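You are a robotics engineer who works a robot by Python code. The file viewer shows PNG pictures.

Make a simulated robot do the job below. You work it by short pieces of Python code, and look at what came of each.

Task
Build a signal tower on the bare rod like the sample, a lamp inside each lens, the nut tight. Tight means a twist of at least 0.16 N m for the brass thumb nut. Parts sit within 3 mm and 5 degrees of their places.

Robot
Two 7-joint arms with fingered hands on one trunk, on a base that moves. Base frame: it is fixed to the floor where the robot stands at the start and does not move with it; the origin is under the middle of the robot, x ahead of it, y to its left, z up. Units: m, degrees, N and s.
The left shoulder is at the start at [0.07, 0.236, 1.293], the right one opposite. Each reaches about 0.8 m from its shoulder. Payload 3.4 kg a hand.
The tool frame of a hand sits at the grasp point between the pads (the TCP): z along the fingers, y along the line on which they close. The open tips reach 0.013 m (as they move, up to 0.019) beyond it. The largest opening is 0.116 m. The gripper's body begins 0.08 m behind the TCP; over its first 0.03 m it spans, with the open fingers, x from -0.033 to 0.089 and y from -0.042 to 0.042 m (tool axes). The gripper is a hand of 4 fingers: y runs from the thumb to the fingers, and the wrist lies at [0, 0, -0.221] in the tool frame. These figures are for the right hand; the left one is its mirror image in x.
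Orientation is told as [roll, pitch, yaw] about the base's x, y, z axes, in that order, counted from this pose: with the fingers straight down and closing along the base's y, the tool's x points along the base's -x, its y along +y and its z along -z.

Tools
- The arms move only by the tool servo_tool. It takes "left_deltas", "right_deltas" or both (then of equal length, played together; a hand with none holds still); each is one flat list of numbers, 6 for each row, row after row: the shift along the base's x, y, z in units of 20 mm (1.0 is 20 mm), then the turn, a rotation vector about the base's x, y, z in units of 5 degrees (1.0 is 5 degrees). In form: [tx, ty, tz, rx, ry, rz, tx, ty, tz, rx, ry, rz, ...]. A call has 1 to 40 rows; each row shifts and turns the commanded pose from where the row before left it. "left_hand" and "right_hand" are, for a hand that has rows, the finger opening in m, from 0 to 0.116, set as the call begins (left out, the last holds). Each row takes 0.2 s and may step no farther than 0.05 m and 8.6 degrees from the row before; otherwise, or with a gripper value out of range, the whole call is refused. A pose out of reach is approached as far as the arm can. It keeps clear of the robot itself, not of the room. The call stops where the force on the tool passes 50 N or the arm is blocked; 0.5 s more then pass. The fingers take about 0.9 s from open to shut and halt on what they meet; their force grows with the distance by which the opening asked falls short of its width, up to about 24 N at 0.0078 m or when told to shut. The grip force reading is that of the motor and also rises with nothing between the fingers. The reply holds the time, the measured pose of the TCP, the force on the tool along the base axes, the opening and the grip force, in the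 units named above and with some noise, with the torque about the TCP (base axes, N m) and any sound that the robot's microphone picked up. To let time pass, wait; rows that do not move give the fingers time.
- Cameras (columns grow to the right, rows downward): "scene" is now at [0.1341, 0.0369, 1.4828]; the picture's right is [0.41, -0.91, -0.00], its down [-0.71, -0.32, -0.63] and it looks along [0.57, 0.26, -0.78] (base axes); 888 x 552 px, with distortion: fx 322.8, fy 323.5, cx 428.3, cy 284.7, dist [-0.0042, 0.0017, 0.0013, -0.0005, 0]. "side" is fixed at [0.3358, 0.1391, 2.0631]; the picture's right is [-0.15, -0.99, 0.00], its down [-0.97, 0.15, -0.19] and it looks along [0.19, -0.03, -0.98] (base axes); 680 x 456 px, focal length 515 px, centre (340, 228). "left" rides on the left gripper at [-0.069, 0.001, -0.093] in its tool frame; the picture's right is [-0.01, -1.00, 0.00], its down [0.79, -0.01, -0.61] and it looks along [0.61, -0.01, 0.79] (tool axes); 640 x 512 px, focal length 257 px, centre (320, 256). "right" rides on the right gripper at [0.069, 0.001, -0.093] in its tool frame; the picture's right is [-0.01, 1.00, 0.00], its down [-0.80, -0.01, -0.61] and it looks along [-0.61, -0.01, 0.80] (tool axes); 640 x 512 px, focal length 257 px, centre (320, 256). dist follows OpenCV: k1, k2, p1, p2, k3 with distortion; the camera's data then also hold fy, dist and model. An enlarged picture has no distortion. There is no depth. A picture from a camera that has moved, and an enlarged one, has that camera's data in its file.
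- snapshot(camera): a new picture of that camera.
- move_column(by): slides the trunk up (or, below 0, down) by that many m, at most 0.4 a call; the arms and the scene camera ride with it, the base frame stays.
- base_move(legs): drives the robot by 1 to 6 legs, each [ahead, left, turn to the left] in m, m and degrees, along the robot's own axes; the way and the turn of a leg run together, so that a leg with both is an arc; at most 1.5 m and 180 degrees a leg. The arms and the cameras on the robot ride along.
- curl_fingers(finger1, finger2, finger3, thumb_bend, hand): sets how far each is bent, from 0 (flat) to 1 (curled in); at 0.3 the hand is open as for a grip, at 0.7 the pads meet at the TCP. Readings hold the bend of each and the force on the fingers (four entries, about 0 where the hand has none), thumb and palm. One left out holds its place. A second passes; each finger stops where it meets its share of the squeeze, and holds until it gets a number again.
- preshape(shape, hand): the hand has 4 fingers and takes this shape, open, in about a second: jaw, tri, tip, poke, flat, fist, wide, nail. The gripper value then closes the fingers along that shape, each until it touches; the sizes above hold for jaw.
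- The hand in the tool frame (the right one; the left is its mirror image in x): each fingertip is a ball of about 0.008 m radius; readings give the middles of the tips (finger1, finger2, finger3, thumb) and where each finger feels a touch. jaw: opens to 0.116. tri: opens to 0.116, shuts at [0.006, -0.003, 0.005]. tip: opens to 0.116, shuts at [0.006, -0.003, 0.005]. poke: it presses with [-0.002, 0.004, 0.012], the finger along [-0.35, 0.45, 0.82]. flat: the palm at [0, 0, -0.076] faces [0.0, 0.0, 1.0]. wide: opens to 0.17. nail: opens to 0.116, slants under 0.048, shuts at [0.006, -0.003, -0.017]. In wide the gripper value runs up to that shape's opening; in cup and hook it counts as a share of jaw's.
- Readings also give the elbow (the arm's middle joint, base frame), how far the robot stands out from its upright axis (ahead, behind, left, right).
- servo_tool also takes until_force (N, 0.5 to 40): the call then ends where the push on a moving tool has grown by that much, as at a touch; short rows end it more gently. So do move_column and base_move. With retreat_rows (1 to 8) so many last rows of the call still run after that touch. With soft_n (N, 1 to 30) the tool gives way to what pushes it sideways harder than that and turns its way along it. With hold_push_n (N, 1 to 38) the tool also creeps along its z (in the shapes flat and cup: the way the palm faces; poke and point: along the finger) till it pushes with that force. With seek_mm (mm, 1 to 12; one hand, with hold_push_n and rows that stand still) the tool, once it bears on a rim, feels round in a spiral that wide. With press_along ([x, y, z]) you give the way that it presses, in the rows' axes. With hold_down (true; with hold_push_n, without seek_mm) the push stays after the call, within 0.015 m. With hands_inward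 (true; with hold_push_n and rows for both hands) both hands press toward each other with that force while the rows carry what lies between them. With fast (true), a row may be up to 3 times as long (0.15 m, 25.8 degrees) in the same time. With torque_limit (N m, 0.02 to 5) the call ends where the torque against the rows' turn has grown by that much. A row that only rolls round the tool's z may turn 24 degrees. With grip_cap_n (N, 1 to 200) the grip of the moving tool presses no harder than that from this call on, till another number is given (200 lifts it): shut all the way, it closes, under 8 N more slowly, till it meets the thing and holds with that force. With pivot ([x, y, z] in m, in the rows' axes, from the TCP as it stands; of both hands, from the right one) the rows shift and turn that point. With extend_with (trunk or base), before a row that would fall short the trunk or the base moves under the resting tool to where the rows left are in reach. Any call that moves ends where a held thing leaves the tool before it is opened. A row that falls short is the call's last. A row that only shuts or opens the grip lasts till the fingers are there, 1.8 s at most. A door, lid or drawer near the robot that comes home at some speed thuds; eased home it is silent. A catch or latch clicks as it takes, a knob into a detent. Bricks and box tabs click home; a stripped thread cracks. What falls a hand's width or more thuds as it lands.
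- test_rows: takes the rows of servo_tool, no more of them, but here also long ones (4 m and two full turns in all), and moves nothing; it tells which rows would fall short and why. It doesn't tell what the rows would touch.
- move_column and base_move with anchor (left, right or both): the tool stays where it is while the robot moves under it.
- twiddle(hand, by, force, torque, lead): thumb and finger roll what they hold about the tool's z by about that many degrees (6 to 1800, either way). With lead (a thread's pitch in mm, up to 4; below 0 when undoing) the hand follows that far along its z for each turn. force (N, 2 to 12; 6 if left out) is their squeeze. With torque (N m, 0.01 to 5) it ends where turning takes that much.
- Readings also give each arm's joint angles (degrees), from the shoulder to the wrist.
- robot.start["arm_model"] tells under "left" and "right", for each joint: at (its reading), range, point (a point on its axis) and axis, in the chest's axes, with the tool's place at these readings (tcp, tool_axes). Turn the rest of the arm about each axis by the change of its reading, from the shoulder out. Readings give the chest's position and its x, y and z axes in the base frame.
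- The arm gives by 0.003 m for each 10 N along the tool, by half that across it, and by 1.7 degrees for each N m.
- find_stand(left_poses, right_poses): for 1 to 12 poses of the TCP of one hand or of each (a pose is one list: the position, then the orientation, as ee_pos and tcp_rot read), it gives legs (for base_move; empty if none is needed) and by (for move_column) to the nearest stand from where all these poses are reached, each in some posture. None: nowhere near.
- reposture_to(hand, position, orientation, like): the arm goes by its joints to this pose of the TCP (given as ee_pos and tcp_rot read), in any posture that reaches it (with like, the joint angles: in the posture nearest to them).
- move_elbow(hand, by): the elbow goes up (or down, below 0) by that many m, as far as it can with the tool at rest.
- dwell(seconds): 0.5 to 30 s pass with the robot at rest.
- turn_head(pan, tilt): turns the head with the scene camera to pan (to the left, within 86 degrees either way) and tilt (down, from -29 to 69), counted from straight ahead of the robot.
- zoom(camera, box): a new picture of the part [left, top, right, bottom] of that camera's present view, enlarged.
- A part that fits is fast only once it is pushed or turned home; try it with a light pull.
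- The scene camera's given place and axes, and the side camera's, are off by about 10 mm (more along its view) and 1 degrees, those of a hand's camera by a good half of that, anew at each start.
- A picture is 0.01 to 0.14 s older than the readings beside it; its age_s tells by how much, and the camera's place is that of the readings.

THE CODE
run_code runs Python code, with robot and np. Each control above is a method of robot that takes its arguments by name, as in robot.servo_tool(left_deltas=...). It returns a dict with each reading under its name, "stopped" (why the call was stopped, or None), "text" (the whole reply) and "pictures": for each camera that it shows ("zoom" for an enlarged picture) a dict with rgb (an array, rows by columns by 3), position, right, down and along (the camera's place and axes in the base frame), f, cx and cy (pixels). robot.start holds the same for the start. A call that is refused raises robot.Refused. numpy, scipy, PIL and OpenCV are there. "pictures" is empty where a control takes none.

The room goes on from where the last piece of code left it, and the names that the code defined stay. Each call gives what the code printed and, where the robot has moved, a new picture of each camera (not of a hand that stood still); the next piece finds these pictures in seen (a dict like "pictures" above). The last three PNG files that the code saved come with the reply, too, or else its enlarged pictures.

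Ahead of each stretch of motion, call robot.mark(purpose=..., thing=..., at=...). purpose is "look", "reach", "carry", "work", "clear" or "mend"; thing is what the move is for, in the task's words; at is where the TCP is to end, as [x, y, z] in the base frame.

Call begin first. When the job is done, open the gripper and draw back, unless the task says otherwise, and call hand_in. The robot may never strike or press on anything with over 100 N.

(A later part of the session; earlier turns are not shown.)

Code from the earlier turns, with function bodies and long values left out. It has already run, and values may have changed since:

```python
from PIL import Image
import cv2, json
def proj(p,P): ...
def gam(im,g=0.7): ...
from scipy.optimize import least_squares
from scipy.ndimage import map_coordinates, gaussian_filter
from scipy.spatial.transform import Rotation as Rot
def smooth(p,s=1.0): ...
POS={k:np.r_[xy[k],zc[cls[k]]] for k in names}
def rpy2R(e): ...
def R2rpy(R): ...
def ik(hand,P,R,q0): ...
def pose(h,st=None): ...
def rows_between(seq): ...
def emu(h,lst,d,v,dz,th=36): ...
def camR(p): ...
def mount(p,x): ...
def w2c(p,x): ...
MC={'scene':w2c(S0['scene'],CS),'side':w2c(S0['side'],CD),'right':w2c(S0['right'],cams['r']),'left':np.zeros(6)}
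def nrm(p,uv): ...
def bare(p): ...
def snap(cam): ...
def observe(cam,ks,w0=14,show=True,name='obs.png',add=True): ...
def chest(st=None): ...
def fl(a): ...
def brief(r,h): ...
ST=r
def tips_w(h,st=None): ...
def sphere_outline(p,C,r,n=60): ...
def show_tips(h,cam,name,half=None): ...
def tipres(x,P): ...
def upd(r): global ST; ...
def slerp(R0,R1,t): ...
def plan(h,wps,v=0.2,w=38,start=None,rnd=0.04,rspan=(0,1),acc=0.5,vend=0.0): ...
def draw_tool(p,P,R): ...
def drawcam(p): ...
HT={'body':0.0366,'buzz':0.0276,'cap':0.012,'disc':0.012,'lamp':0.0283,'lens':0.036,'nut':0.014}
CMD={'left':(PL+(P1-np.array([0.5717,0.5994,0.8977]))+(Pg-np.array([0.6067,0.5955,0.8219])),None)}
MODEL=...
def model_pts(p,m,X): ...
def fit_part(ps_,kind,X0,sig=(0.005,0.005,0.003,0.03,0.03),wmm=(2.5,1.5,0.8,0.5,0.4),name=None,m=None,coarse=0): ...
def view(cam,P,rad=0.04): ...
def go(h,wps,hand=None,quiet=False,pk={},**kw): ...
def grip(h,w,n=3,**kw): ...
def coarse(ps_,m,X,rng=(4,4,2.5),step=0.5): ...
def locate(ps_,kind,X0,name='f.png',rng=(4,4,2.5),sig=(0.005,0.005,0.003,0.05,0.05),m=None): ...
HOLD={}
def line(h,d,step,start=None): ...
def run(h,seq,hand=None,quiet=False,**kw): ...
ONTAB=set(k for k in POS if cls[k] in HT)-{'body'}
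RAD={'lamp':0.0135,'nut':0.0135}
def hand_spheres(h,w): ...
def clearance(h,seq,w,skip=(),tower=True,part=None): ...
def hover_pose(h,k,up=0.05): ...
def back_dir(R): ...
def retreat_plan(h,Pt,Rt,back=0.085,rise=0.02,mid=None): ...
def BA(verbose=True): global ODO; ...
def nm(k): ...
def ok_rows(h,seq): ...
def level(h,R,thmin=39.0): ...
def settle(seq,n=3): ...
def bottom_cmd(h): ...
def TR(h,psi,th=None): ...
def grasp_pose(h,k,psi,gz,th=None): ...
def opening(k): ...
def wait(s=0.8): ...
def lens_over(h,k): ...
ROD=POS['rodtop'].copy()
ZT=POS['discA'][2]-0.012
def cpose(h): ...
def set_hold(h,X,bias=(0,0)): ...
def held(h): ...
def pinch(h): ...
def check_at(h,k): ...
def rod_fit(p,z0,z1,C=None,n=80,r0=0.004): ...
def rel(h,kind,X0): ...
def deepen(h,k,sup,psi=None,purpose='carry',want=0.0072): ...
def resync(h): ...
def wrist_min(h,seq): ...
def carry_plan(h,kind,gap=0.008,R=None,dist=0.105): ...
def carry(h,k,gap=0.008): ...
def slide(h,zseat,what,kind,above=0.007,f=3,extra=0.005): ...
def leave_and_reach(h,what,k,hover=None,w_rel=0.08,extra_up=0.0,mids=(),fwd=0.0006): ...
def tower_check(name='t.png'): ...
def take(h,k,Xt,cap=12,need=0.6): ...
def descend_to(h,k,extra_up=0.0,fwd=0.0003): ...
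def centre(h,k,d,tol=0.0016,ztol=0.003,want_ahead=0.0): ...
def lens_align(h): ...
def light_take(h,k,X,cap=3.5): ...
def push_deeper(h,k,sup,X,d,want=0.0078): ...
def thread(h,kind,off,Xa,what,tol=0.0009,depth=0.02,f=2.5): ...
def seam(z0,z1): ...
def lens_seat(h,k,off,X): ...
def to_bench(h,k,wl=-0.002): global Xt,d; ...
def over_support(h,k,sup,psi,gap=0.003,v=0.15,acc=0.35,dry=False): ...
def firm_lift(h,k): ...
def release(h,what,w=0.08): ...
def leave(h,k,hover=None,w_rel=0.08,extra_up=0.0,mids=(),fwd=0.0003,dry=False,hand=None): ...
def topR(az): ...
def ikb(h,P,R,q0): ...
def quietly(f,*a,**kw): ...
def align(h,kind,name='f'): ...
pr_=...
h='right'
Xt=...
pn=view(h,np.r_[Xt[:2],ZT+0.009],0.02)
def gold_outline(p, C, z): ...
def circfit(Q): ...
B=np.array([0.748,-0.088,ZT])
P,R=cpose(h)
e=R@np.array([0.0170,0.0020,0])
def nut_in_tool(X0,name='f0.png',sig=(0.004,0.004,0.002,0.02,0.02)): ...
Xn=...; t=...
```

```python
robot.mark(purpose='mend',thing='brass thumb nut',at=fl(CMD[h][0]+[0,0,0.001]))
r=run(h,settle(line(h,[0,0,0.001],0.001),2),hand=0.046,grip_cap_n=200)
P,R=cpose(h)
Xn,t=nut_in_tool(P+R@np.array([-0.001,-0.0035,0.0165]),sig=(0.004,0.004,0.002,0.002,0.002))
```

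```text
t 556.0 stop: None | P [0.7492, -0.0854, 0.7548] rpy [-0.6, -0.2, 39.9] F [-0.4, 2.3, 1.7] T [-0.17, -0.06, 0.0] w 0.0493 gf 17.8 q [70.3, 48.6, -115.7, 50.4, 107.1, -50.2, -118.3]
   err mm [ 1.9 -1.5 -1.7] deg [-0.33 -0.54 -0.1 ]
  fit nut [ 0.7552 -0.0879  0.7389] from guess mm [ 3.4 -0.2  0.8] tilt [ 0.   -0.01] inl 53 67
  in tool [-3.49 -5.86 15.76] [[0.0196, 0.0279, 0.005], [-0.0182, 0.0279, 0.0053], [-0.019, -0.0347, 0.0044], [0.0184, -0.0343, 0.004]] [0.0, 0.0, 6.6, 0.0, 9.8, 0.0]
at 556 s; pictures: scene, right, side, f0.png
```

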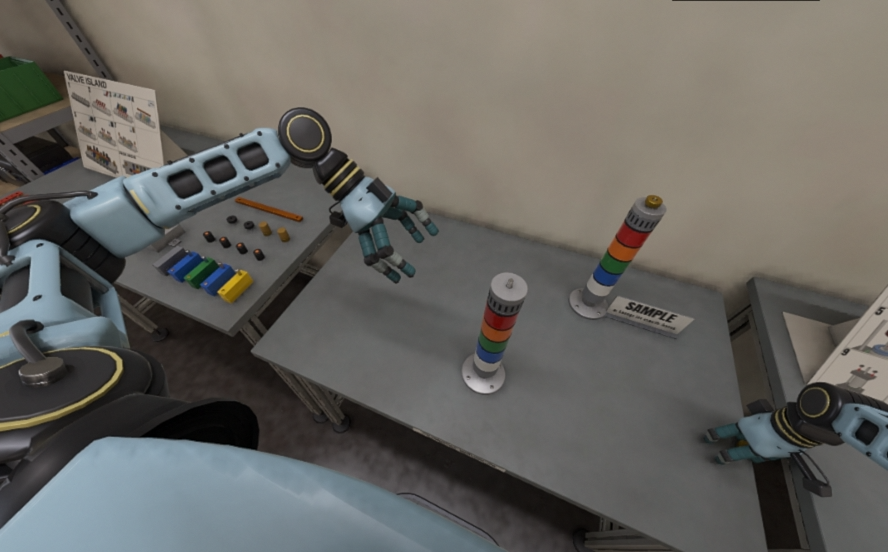

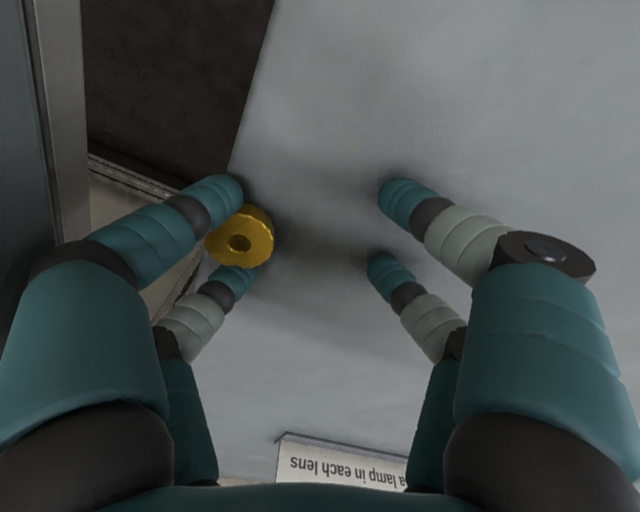

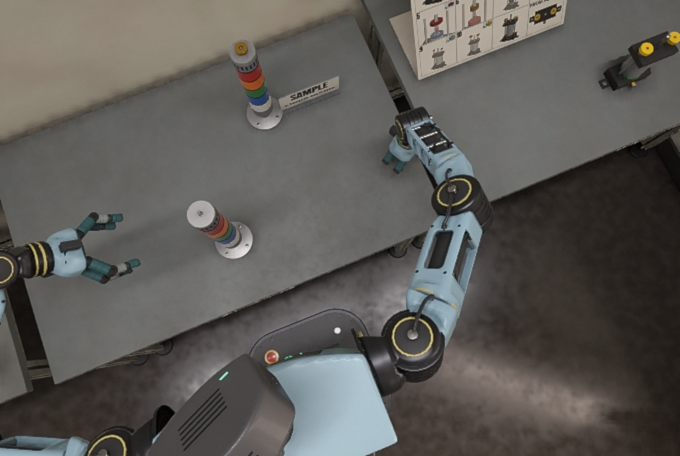

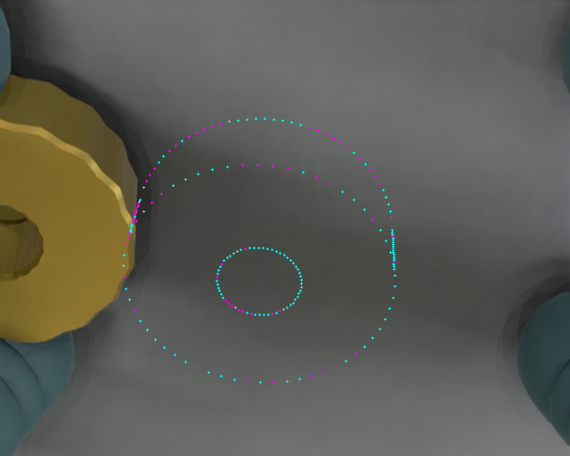

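```python
print({k_:v for k_,v in ST.items() if k_.startswith('right')})
P,R=cpose(h); C=P+R@np.array([0,-0.033,0.006])
pa=view(h,C,0.035); Image.fromarray(gam(pa['rgb'])).save('f0.png')
pb=view('scene',C,0.07); Image.fromarray(gam(pb['rgb'])).save('f1.png')
pc=view('side',C,0.1); Image.fromarray(gam(pc['rgb'])).save('f2.png')
```

```text
{'right_ee_pos': [0.7492, -0.0854, 0.7548], 'right_tcp_rot': [-0.6, -0.2, 39.9], 'right_wrist_force': [-0.4, 2.3, 1.7], 'right_mean force': [-1.36, 2.31, 0.04], 'right_wrist_torque': [-0.17, -0.06, 0.0], 'right_width': 0.0493, 'right_finger_force': 17.8, 'right_shape': 'jaw', 'right_bend': [0.56, 0.56, 0.52, 0.51], 'right_finger forces': [0.0, 0.0, 6.6, 0.0, 9.8, 0.0], 'right_fingertips': [[0.0196, 0.0279, 0.005], [-0.0182, 0.0279, 0.0053], [-0.019, -0.0347, 0.0044], [0.0184, -0.0343, 0.004]], 'right_touch': [None, None, [-0.0132, -0.0317, 0.0055], [0.0137, -0.0332, 0.0053]], 'right_joint angles': [70.3, 48.6, -115.7, 50.4, 107.1, -50.2, -118.3], 'right_elbow': [0.5041, -0.1041, 1.1657], "right joints allow a turn about the tool's z of": [300.0, -50.0]}
at 556 s; pictures: f0.png, f1.png, f2.png
```

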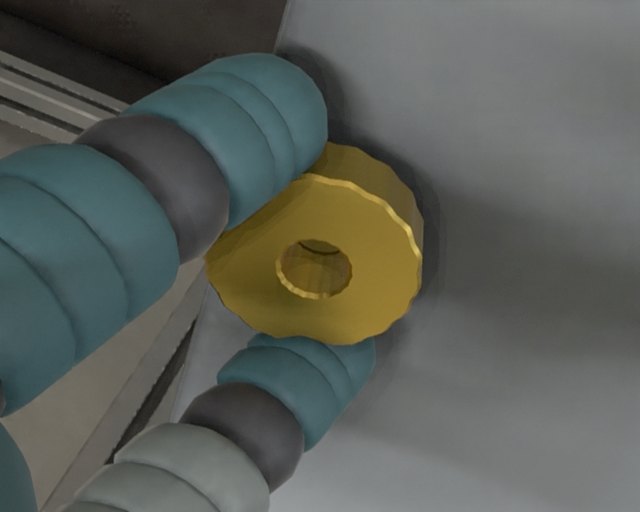

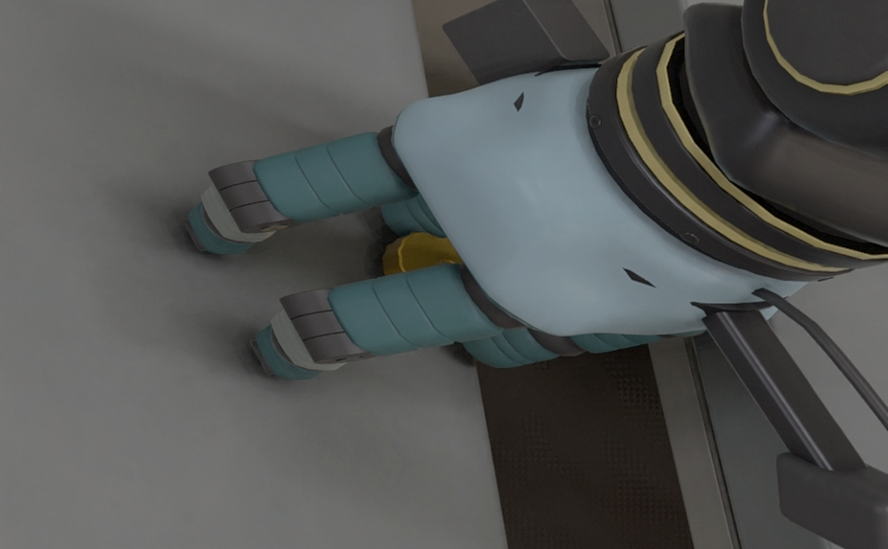

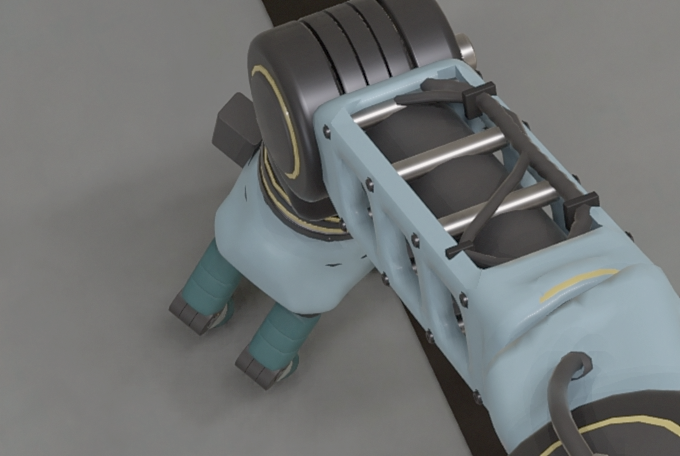

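```python
P,R=cpose(h)
Xn,t=nut_in_tool(P+R@np.array([0.0,-0.031,0.016]),name='f1.png')
e=CMD[h][1]@np.array([0,0.045,0])
robot.mark(purpose='mend',thing='brass thumb nut',at=fl(CMD[h][0]+e))
seq=line(h,[0,0,0.0015],0.0015); seq+=plan(h,[(seq[-1][0]+e,None)],start=seq[-1],v=0.04,acc=0.1)[1:]
r=run(h,seq); r=wait(0.5); print(r[h+'_mean force'],r[h+'_finger forces'],r.get(h+'_touch'))
P,R=cpose(h); Xn,t=nut_in_tool(P+R@t,name='f0.png')
```

```text
fit nut [ 0.7692 -0.1117  0.7389] from guess mm [ 0.5 -2.3 -0. ] tilt [-1.94 -2.42] inl 83 126
  in tool [  1.04 -33.08  16.06] [[0.0196, 0.0279, 0.005], [-0.0182, 0.0279, 0.0053], [-0.019, -0.0347, 0.0044], [0.0184, -0.0343, 0.004]] [0.0, 0.0, 6.6, 0.0, 9.8, 0.0]
t 558.2 stop: None | P [0.7209, -0.054, 0.7572] rpy [-0.4, -0.2, 39.9] F [0.8, 0.4, -0.9] T [-0.01, -0.02, 0.01] w 0.0438 gf 0.7 q [76.3, 52.5, -122.5, 66.4, 100.5, -46.6, -104.9]
   err mm [ 2.5 -4.6 -0.8] deg [-0.18 -0.41 -0.1 ]
[0.09, -0.06, -0.28] [0.0, 0.0, 5.1, 0.0, 5.2, 0.0] [None, None, [-0.0132, -0.0286, 0.0048], [0.0136, -0.028, 0.0057]]
  fit nut [ 0.7403 -0.0801  0.7427] from guess mm [-0.3 -1.5  2.1] tilt [-0.34  0.51] inl 54 66
  in tool [  2.27 -34.04  14.  ] [[0.0196, 0.0299, 0.0044], [-0.0181, 0.0288, 0.0041], [-0.0189, -0.0295, 0.0052], [0.0195, -0.0292, 0.005]] [0.0, 0.0, 5.1, 0.0, 5.2, 0.0]
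at 559 s; pictures: scene, right, side, f1.png, f0.png
```

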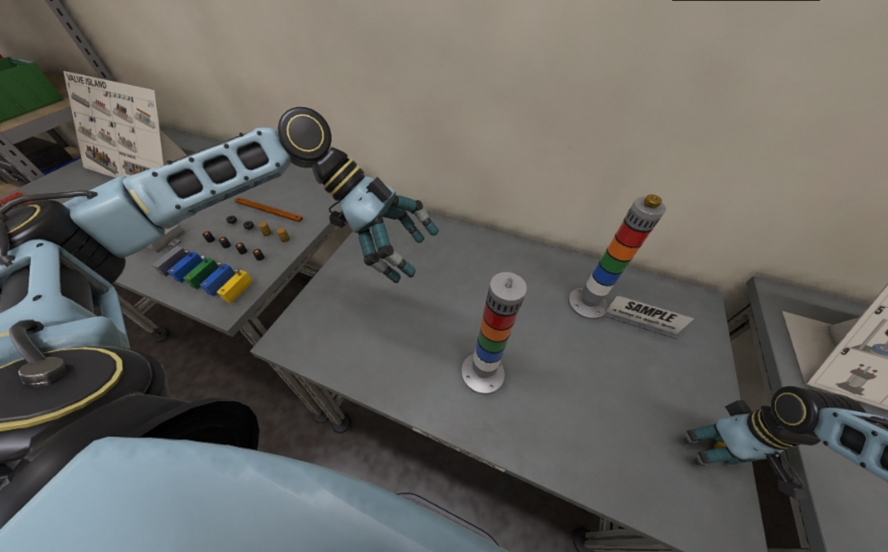

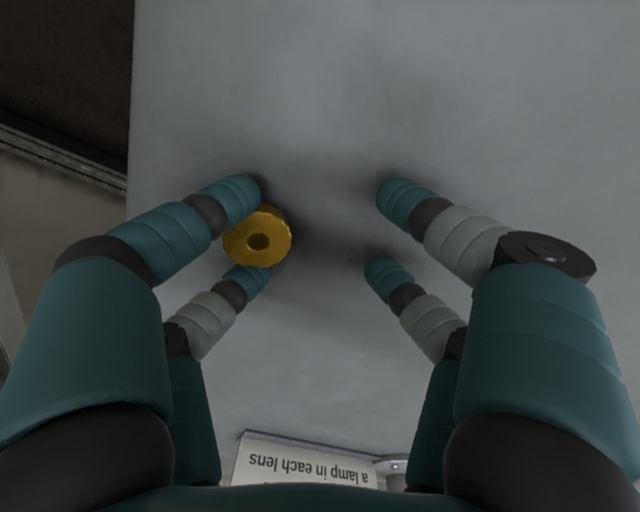

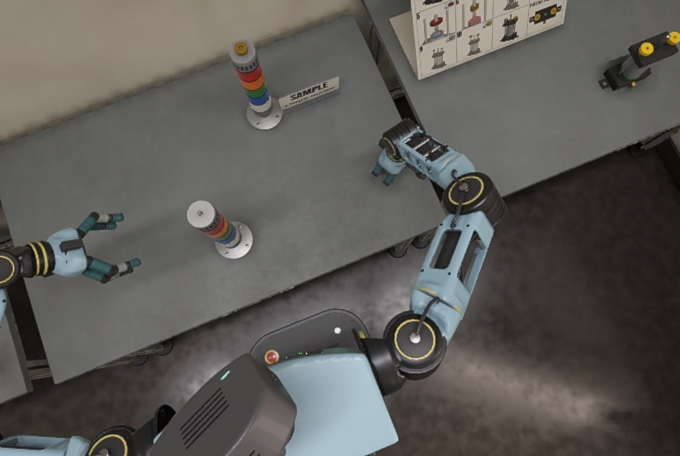

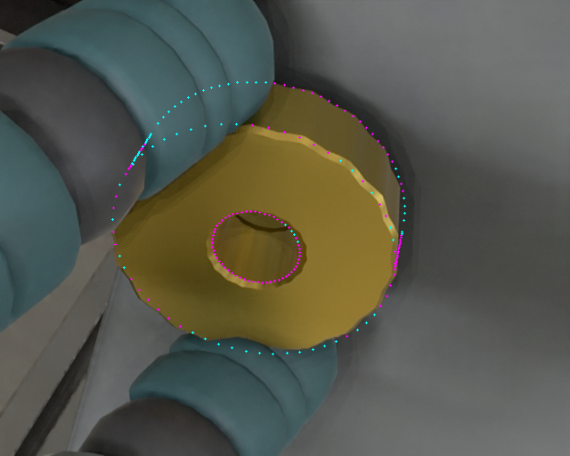

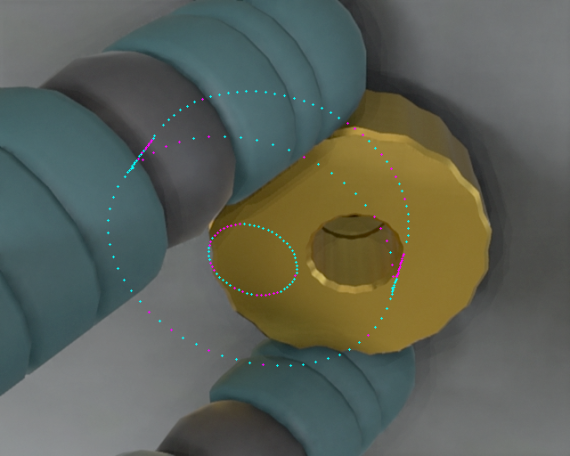

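```python
robot.mark(purpose='mend',thing='brass thumb nut',at=fl(CMD[h][0]-[0,0,0.0012]))
r=run(h,line(h,[0,0,-0.0012],0.0012)); print(ST[h+'_bend'])
r=upd(robot.curl_fingers(thumb_bend=0.36,hand=h)); print(r['stopped'],r[h+'_bend'],r[h+'_fingertips'],r[h+'_finger forces'],r[h+'_wrist_force'])
def find_gold(h):
    b=mount(snap(h),MC[h]); a=b['rgb'].astype(float); m=((a[...,0]>1.5*a[...,2]+15)&(a[...,1]>1.25*a[...,2]+10)&(a[...,0]<1.6*a[...,1])).astype(np.uint8)
    n,lb,st,ce=cv2.connectedComponentsWithStats(m); i=1+st[1:,4].argmax(); return b,ce[i]+0.5,st[i]
b,c,st=find_gold(h); print(c,st)
v=np.array(b['along'])+np.array(b['right'])*(c[0]-b['cx'])/b['f']+np.array(b['down'])*(c[1]-b['cy'])/b['f']; G=b['position']+v*(ZT+0.011-b['position'][2])/v[2]
Xn,t=nut_in_tool(np.r_[G[:2],ZT],sig=(0.004,0.004,0.002,0.01,0.01))
```

```text
t 559.2 stop: None | P [0.7181, -0.053, 0.7568] rpy [-0.4, -0.2, 39.9] F [0.5, -1.0, 0.0] T [0.02, 0.02, 0.03] w 0.0438 gf 0.9 q [76.2, 52.5, -122.5, 66.4, 100.5, -46.5, -104.8]
   err mm [-0.3 -3.6  0. ] deg [-0.18 -0.41 -0.1 ]
[0.55, 0.55, 0.55, 0.55]
None [0.55, 0.55, 0.55, 0.36] [[0.0196, 0.0299, 0.0044], [-0.0181, 0.0288, 0.0041], [-0.0188, -0.0297, 0.0054], [0.0189, -0.0592, 0.0033]] [0.0, 0.0, 0.1, 0.1, 0.0, 0.0] [-0.3, 1.3, 0.5]
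[244.39838664 229.00240589] [ 208  196   70   65 3533]
  fit nut [ 0.7365 -0.0786  0.7376] from guess mm [ 1.2  0.6 -0.7] tilt [0.06 0.22] inl 150 183
  in tool [  3.9  -30.79  17.9 ] [[0.0196, 0.0299, 0.0044], [-0.0181, 0.0288, 0.0041], [-0.0188, -0.0297, 0.0054], [0.0189, -0.0592, 0.0033]] [0.0, 0.0, 0.1, 0.1, 0.0, 0.0]
at 560 s; pictures: scene, right, side, f0.png
```

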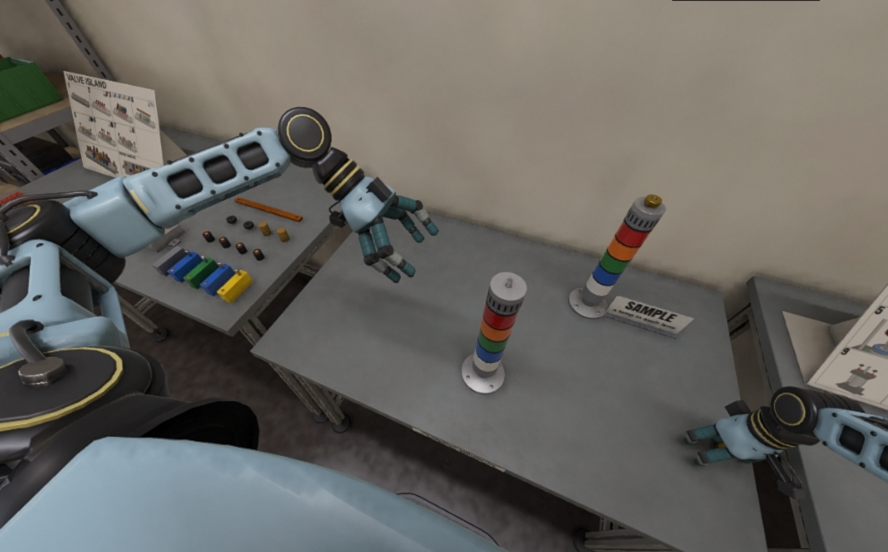

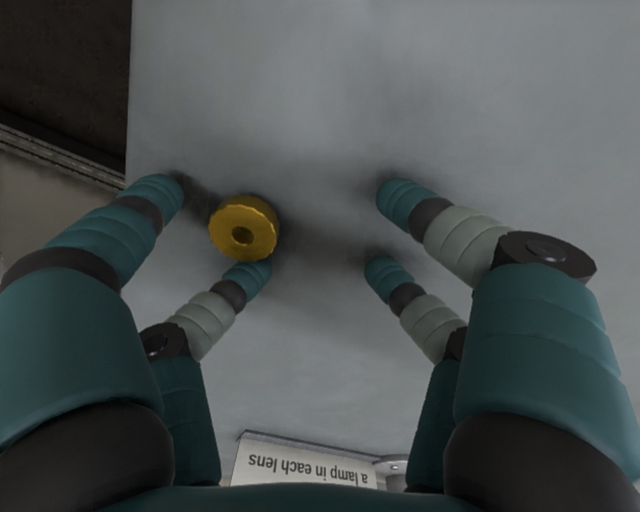

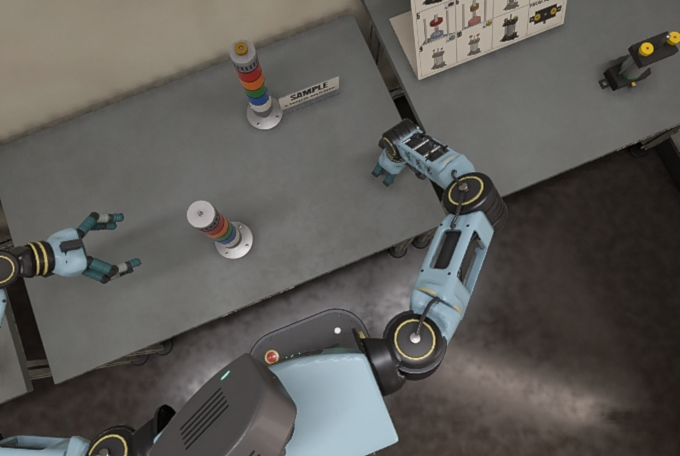

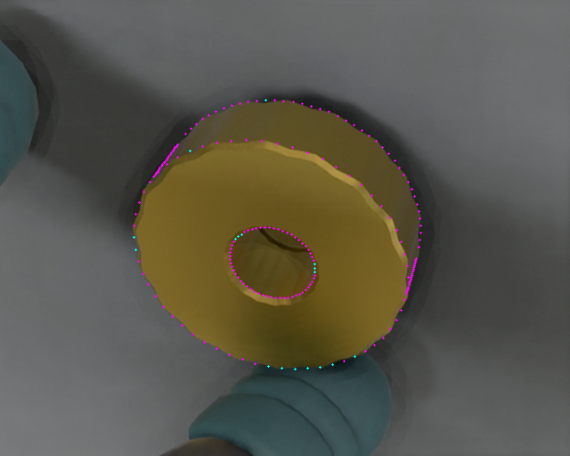

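```python
POS['nut'][:2]=Xn[:2]
P0,R0=CMD[h]; e=R0@np.array([t[0]-0.019,t[1]-0.0015,0]); e[2]=-0.001
robot.mark(purpose='reach',thing='brass thumb nut',at=fl(P0+e))
r=go(h,[(P0+R0@np.array([-0.011,-0.003,0]),None),(P0+e,None)],pk=dict(v=0.04,acc=0.1,rnd=0.008))
r=grip(h,0.046,n=2,quiet=True)
Xn,t=nut_in_tool(Xn[:3],sig=(0.004,0.004,0.002,0.002,0.002))
```

```text
t 562.0 stop: None | P [0.7523, -0.0677, 0.7561] rpy [-0.2, -0.3, 39.8] F [-0.2, -0.2, 0.8] T [0.02, 0.0, -0.04] w 0.0723 gf 0.0 q [71.4, 46.7, -117.0, 50.8, 107.3, -50.4, -116.1]
   err mm [ 1.6 -3.2  0.3] deg [ 0.04 -0.36 -0.2 ]
   tips [[0.0191, 0.0253, 0.0039], [-0.019, 0.0266, 0.0044], [-0.0195, -0.0263, 0.0041], [0.0182, -0.0353, 0.0049]] [0.0, 0.1, 0.0, 0.0, 0.0, 0.1]
  fit nut [ 0.7376 -0.08    0.7376] from guess mm [ 1.2 -1.4 -0.1] tilt [0.01 0.  ] inl 118 172
  in tool [19.15  2.39 17.58] [[0.0191, 0.0253, 0.0039], [-0.019, 0.0266, 0.0044], [-0.0195, -0.0263, 0.0041], [0.0182, -0.0353, 0.0049]] [0.0, 0.1, 0.0, 0.0, 0.0, 0.1]
at 563 s; pictures: scene, right, side, f0.png
```

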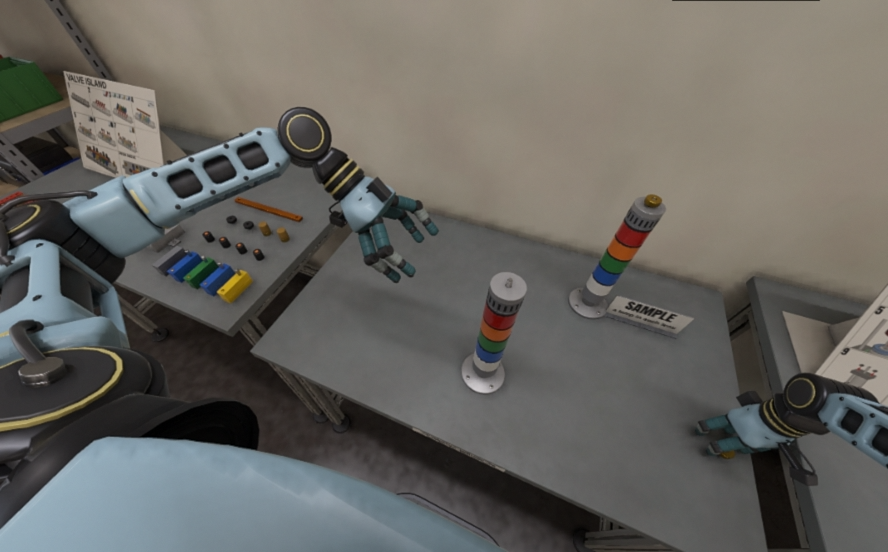

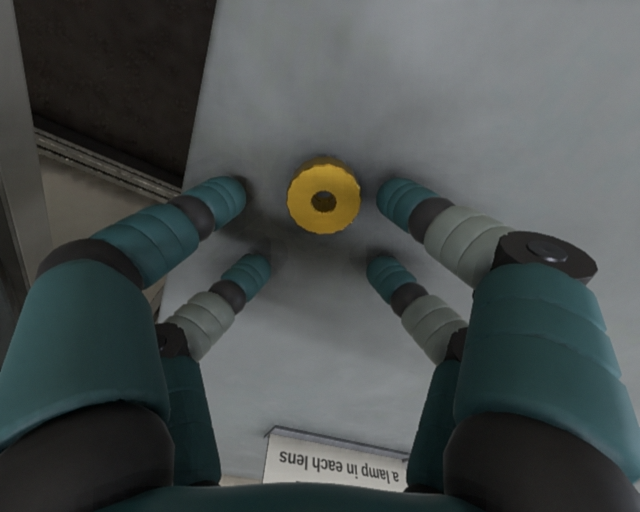

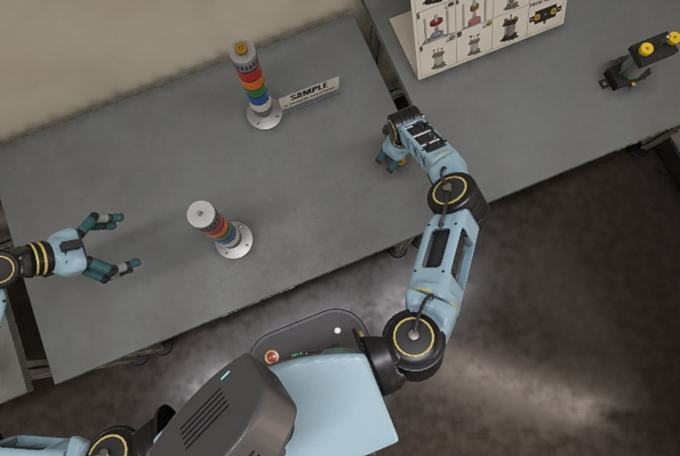

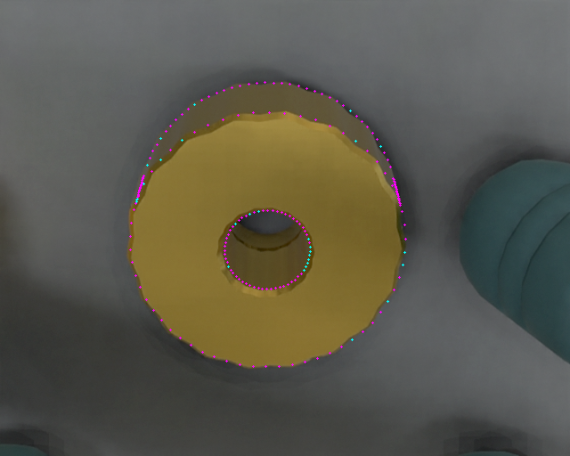

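```python
robot.mark(purpose='reach',thing='brass thumb nut',at=fl(CMD[h][0]-[0,0,0.001]))
r=run(h,settle(line(h,[0,0,-0.001],0.001),1),hand=0.012,grip_cap_n=12)
for i in range(4):
    print(r['time_s'],r[h+'_width'],r[h+'_finger forces'],r[h+'_finger_force'],r[h+'_fingertips'],r.get(h+'_touch'),r[h+'_wrist_force'])
    if min(r[h+'_finger forces'][0],r[h+'_finger forces'][4])>8 or i==3: break
    r=wait(0.5)
Xn,t=nut_in_tool(Xn[:3])
```

```text
t 564.0 stop: None | P [0.7522, -0.0682, 0.7553] rpy [-0.4, -0.1, 39.8] F [-0.4, 0.4, 0.3] T [0.01, 0.0, 0.01] w 0.0219 gf 12.3 q [71.3, 46.6, -117.0, 50.8, 107.2, -50.2, -116.0]
   err mm [ 1.5 -3.7  0.5] deg [-0.24 -0.33 -0.2 ]
564.0 0.0219 [11.9, 0.1, 0.0, 0.0, 11.9, 0.0] 12.3 [[0.019, 0.0172, 0.0037], [-0.0189, 0.0063, 0.0011], [-0.0181, -0.0048, -0.0006], [0.0178, -0.0203, 0.0039]] [[0.0192, 0.0107, 0.0045], None, None, [0.018, -0.0166, 0.0037]] [-0.4, 0.4, 0.3]
  fit nut [ 0.739  -0.083   0.7381] from guess mm [ 1.3 -3.   0.5] tilt [-0.67 -0.51] inl 93 130
  in tool [19.21 -2.23 16.49] [[0.019, 0.0172, 0.0037], [-0.0189, 0.0063, 0.0011], [-0.0181, -0.0048, -0.0006], [0.0178, -0.0203, 0.0039]] [11.9, 0.1, 0.0, 0.0, 11.9, 0.0]
at 564 s; pictures: scene, right, side, f0.png
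```

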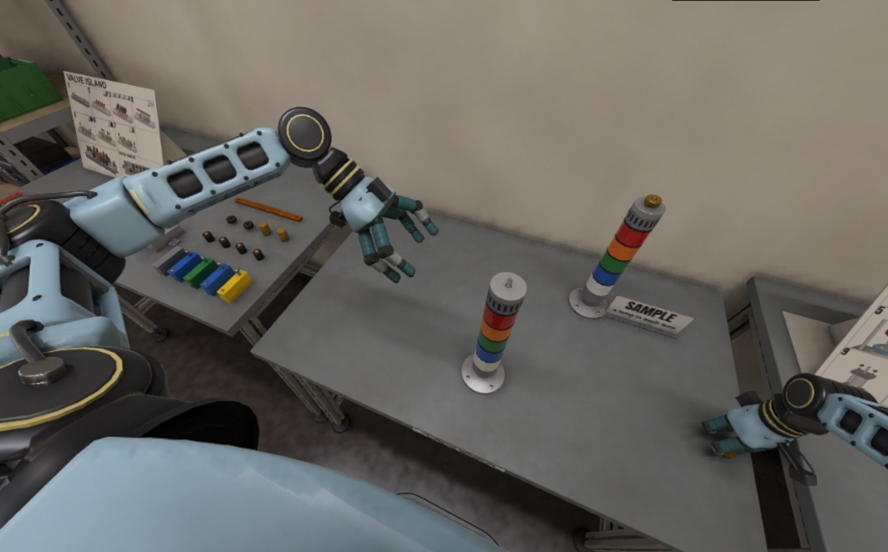

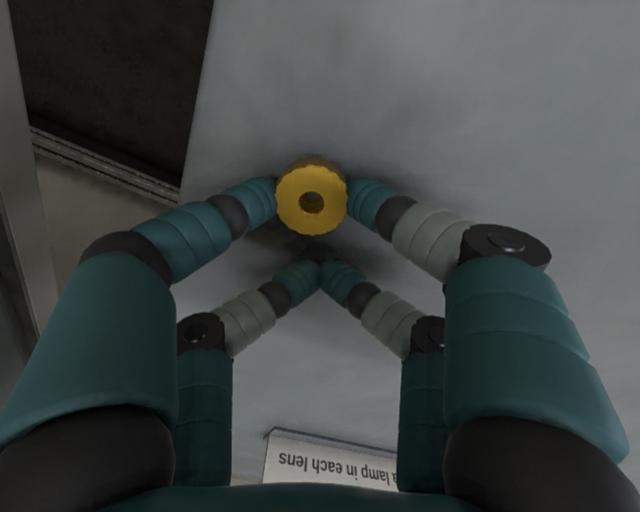

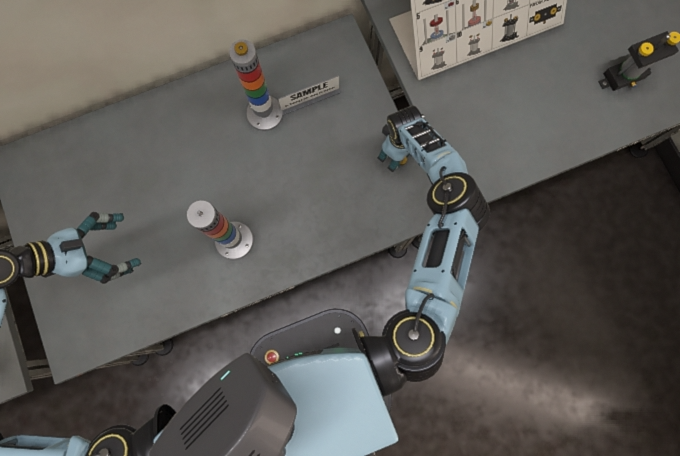

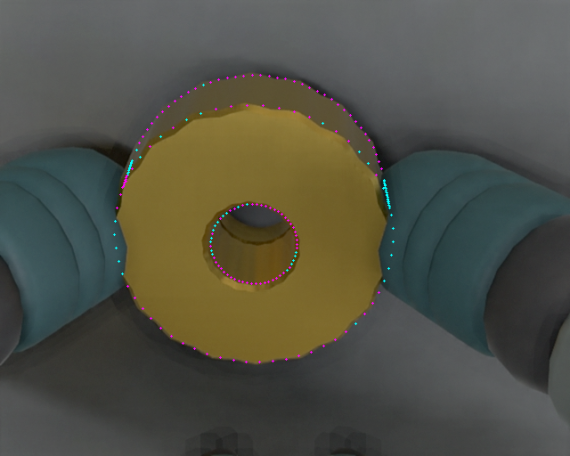

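```python
P,R=cpose(h); HOLD[h]=(t.copy(),R.T@np.array([0,0,1.])); ONTAB.discard('nut'); print(HOLD[h])
AZS=-38
Rt=topR(AZS); Pt=ROD+[0,0,0.008]-Rt@HOLD[h][0]; P0=CMD[h][0]
u=(P0-Pt)*[1,1,0]; u/=np.linalg.norm(u)
seq=plan(h,[(P0+[0,0,0.04],None),(Pt+u*0.11+[0,0,0.014],None),(Pt+[0,0,0.014],None),(Pt,Rt)],start=CMD[h],v=0.17,acc=0.35,rspan=(0.06,0.85),rnd=0.035)
c=clearance(h,seq[1:],0.028,part='nut'); print(wrist_min(h,seq),len(seq))
# and the first stroke
def stroke_seq(P,R,piv,ang,step=20,dz=0.0):
    n=max(1,int(np.ceil(abs(ang)/step))); C=P+R@piv; out=[]
    for i in range(n+1):
        Ri=Rot.from_rotvec([0,0,-np.radians(ang*i/n)]).as_matrix()@R; out.append((C-Ri@piv+[0,0,dz*i/n],Ri))
    return out
s2=stroke_seq(Pt-[0,0,0.012],Rt,HOLD[h][0],290,step=29)
print(robot.test_rows(right_deltas=rows_between(seq+s2))['text'][:600])
```

```text
(array([ 0.01921085, -0.00222703,  0.01649408]), array([ 0.00116723, -0.00775211, -0.99996927]))
  clear [('rod', 8), ('tower', 20), ('sample', 199), ('foot', 281)]
0.4031953193107804 23
every row is in reach
right fingertips at the last pose, as now bent (base frame): [[0.608, 0.368, 1.081], [0.57, 0.357, 1.085], [0.564, 0.367, 1.086], [0.587, 0.4, 1.082]]
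at 564 s; pictures: scene, side
```

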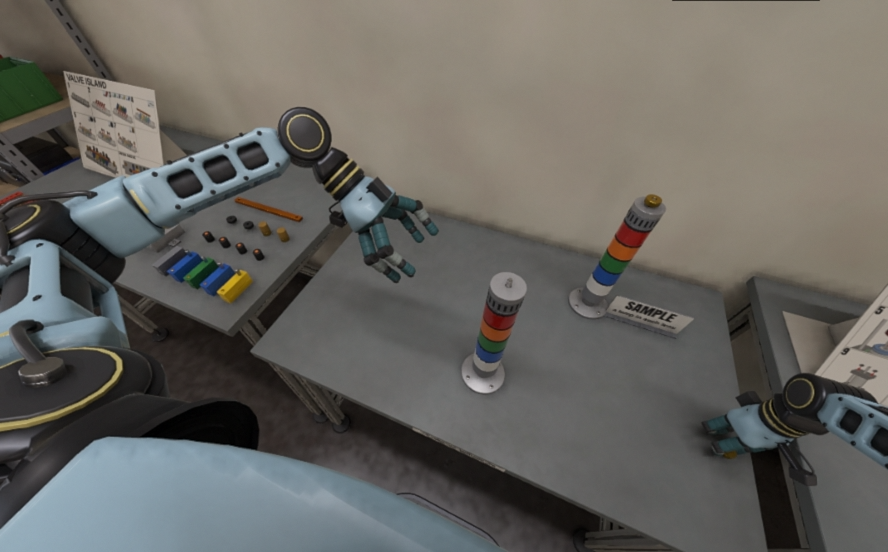

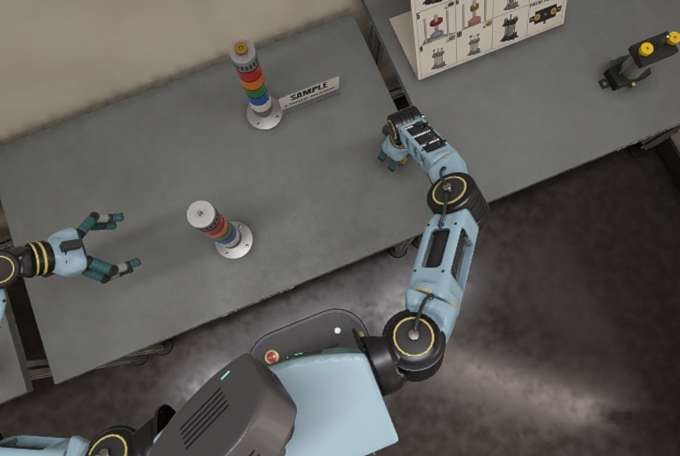

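```python
robot.mark(purpose='carry',thing='brass thumb nut',at=fl(Pt))
r=run(h,seq); r=wait(1.0); print(r[h+'_finger forces'],r[h+'_mean force'],r.get("right joints allow a turn about the tool's z of"))
Xn,t=nut_in_tool(held(h),name='f0.png')
pl=view('left',ROD+[0,0,0.004],0.035); Image.fromarray(gam(pl['rgb'])).save('f1.png')
ps=view('scene',ROD,0.05); Image.fromarray(gam(ps['rgb'])).save('f2.png')
```

```text
t 568.9 stop: None | P [0.5808, 0.395, 1.1] rpy [-0.1, -0.2, 141.7] F [0.2, 0.1, 0.0] T [0.02, 0.04, 0.0] w 0.0216 gf 12.1 q [109.7, 6.9, -98.7, 83.8, 110.0, -85.9, -144.5]
   err mm [ 0.6 -2.9  2.3] deg [ 0.2  0.1 -0.3]
[11.7, 0.0, 0.0, 0.0, 11.7, 0.0] [-0.13, 0.0, -0.27] None
  fit nut [0.5968 0.3844 1.0824] from guess mm [-0.1 -0.2  0.4] tilt [ 0.67 -0.42] inl 150 173
  in tool [19.25 -1.97 16.05] [[0.019, 0.0172, 0.0037], [-0.0189, 0.0063, 0.0011], [-0.0181, -0.0048, -0.0006], [0.0175, -0.0196, 0.0043]] [11.7, 0.0, 0.0, 0.0, 11.7, 0.0]
at 570 s; pictures: scene, right, side, f0.png, f1.png, f2.png
```

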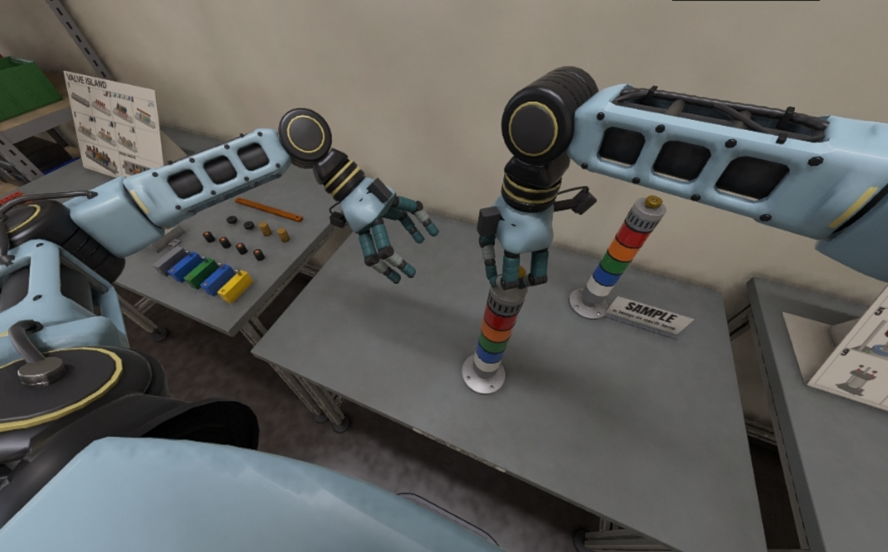

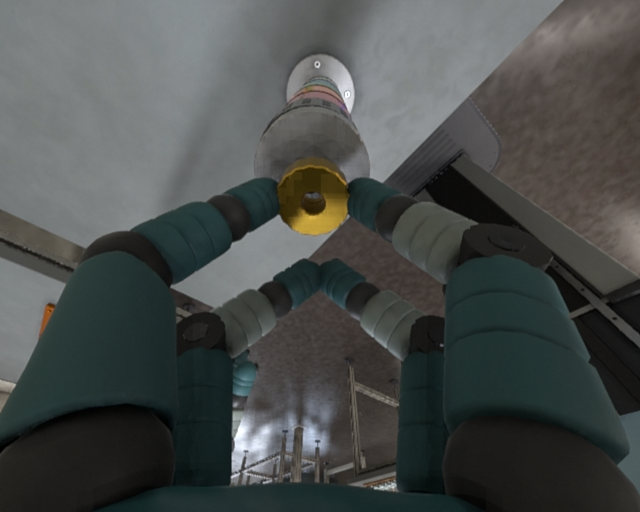

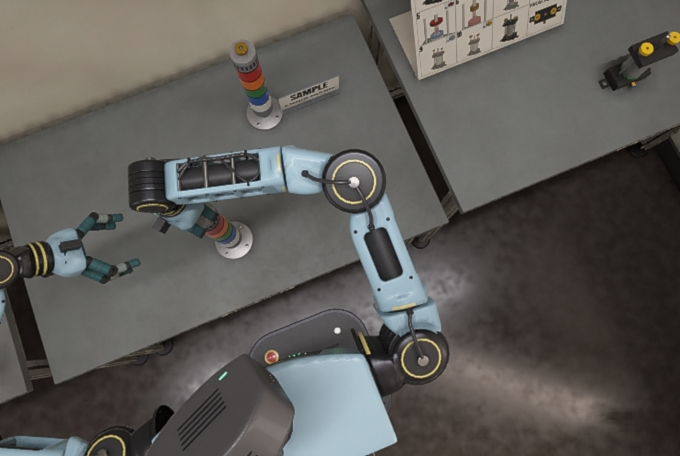

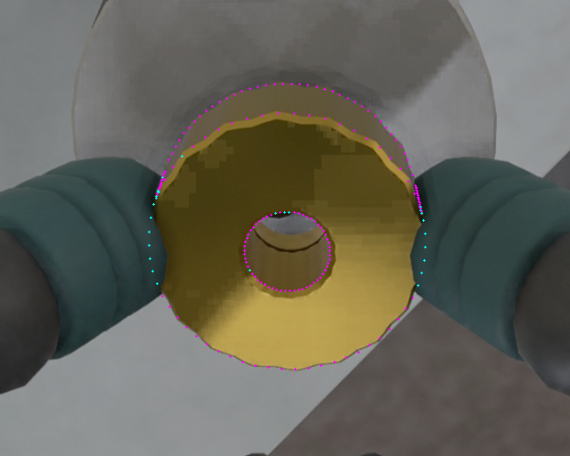

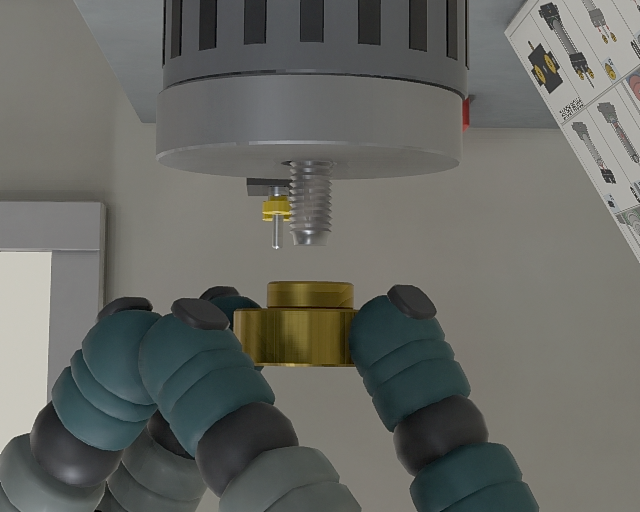

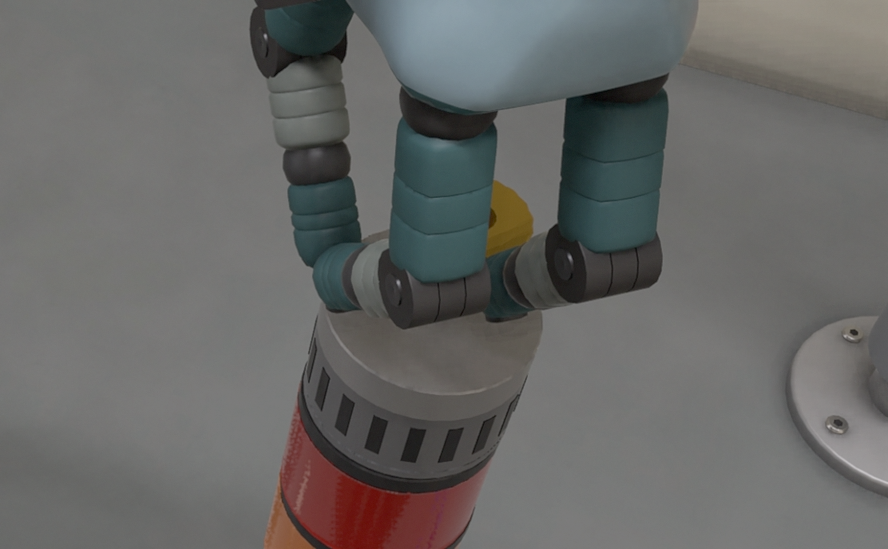

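```python
def side_look(zn,name='f1.png'):
    """left camera: rod, cap and nut collar in one picture; zn = guess of the nut's underside"""
    p=view('left',ROD+[0,0,0.002],0.035); Image.fromarray(gam(p['rgb'])).save(name); return p
def vprofile(p,lat,z0,z1,rad=0.0,n=500,w=0.001):
    o=np.array(p['position']); d=ROD[:2]-o[:2]; d/=np.linalg.norm(d); nl=np.array([-d[1],d[0]]); zs=np.linspace(z0,z1,n); im=smooth(p,0.7); acc=0
    for dl in np.linspace(-w,w,9):
        Q=np.c_[np.tile(ROD[:2]+nl*(lat+dl)-d*rad,(n,1)),zs]; uv=proj(p,Q)
        acc=acc+np.stack([map_coordinates(im[...,c],[uv[:,1]-.5,uv[:,0]-.5],order=1) for c in range(3)],-1)/9
    g=np.linalg.norm(acc[4:]-acc[:-4],axis=1)
    from scipy.signal import find_peaks
    pk,_=find_peaks(g,height=max(2,g.max()*0.12),distance=6); return [(round(float(zs[i+2])*1000,1),round(float(g[i]))) for i in pk]
lr=rod_fit(pl,1.064,1.071,r0=0.0038); lc=rod_fit(pl,1.0515,1.059,r0=0.0278); ln=rod_fit(pl,1.0815,1.0845,r0=0.008)
print('rod',np.round(np.array(lr[:2])*1000,2),'cap',np.round(np.array(lc[:2])*1000,2),'collar',np.round(np.array(ln[:2])*1000,2),lr[2],lr[4])
print(vprofile(pl,lr[0],1.045,1.100))
Xc_l=locate([pl],'cap',np.r_[ROD[:2],1.049],name='f2.png',rng=(3,3,2.5),sig=(0.005,0.005,0.003,0.003,0.003))
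pr=view(h,ROD,0.042)
Xn=locate([pr],'nut',Xn[:3],name='f0.png',rng=(1,1,1),sig=(0.004,0.004,0.002,0.01,0.01))
Xc=locate([pr],'cap',np.r_[ROD[:2],1.05],name='f1.png',rng=(4,4,2.5),sig=(0.005,0.005,0.003,0.002,0.002))
print('nut-cap',((Xn-Xc)[:3]*1000).round(2))
```

```text
rod [-1.86  3.66] cap [-2.15 27.85] collar [-1.72  7.77] [0.96538377 0.26083361] 0.2790467766761725
[(1056.2, 60), (1056.9, 57), (1059.9, 18), (1061.3, 41), (1062.0, 50), (1063.2, 23), (1068.4, 13), (1069.0, 14), (1071.3, 32), (1072.6, 108), (1073.2, 91), (1074.2, 36), (1075.1, 21), (1081.7, 83), (1086.2, 52), (1096.5, 56)]
  fit cap [0.5946 0.3876 1.0486] from guess mm [-2.1 -0.2 -0.4] tilt [-0.15 -0.11] inl 135 161
  fit nut [0.5967 0.3844 1.0823] from guess mm [-0.1 -0.  -0.2] tilt [ 0.28 -0.19] inl 139 168
  fit cap [0.5956 0.3873 1.0503] from guess mm [-1.1 -0.6  0.3] tilt [-0.  0.] inl 110 118
nut-cap [ 1.15 -2.85 31.97]
at 570 s; pictures: f2.png, f0.png, f1.png
```

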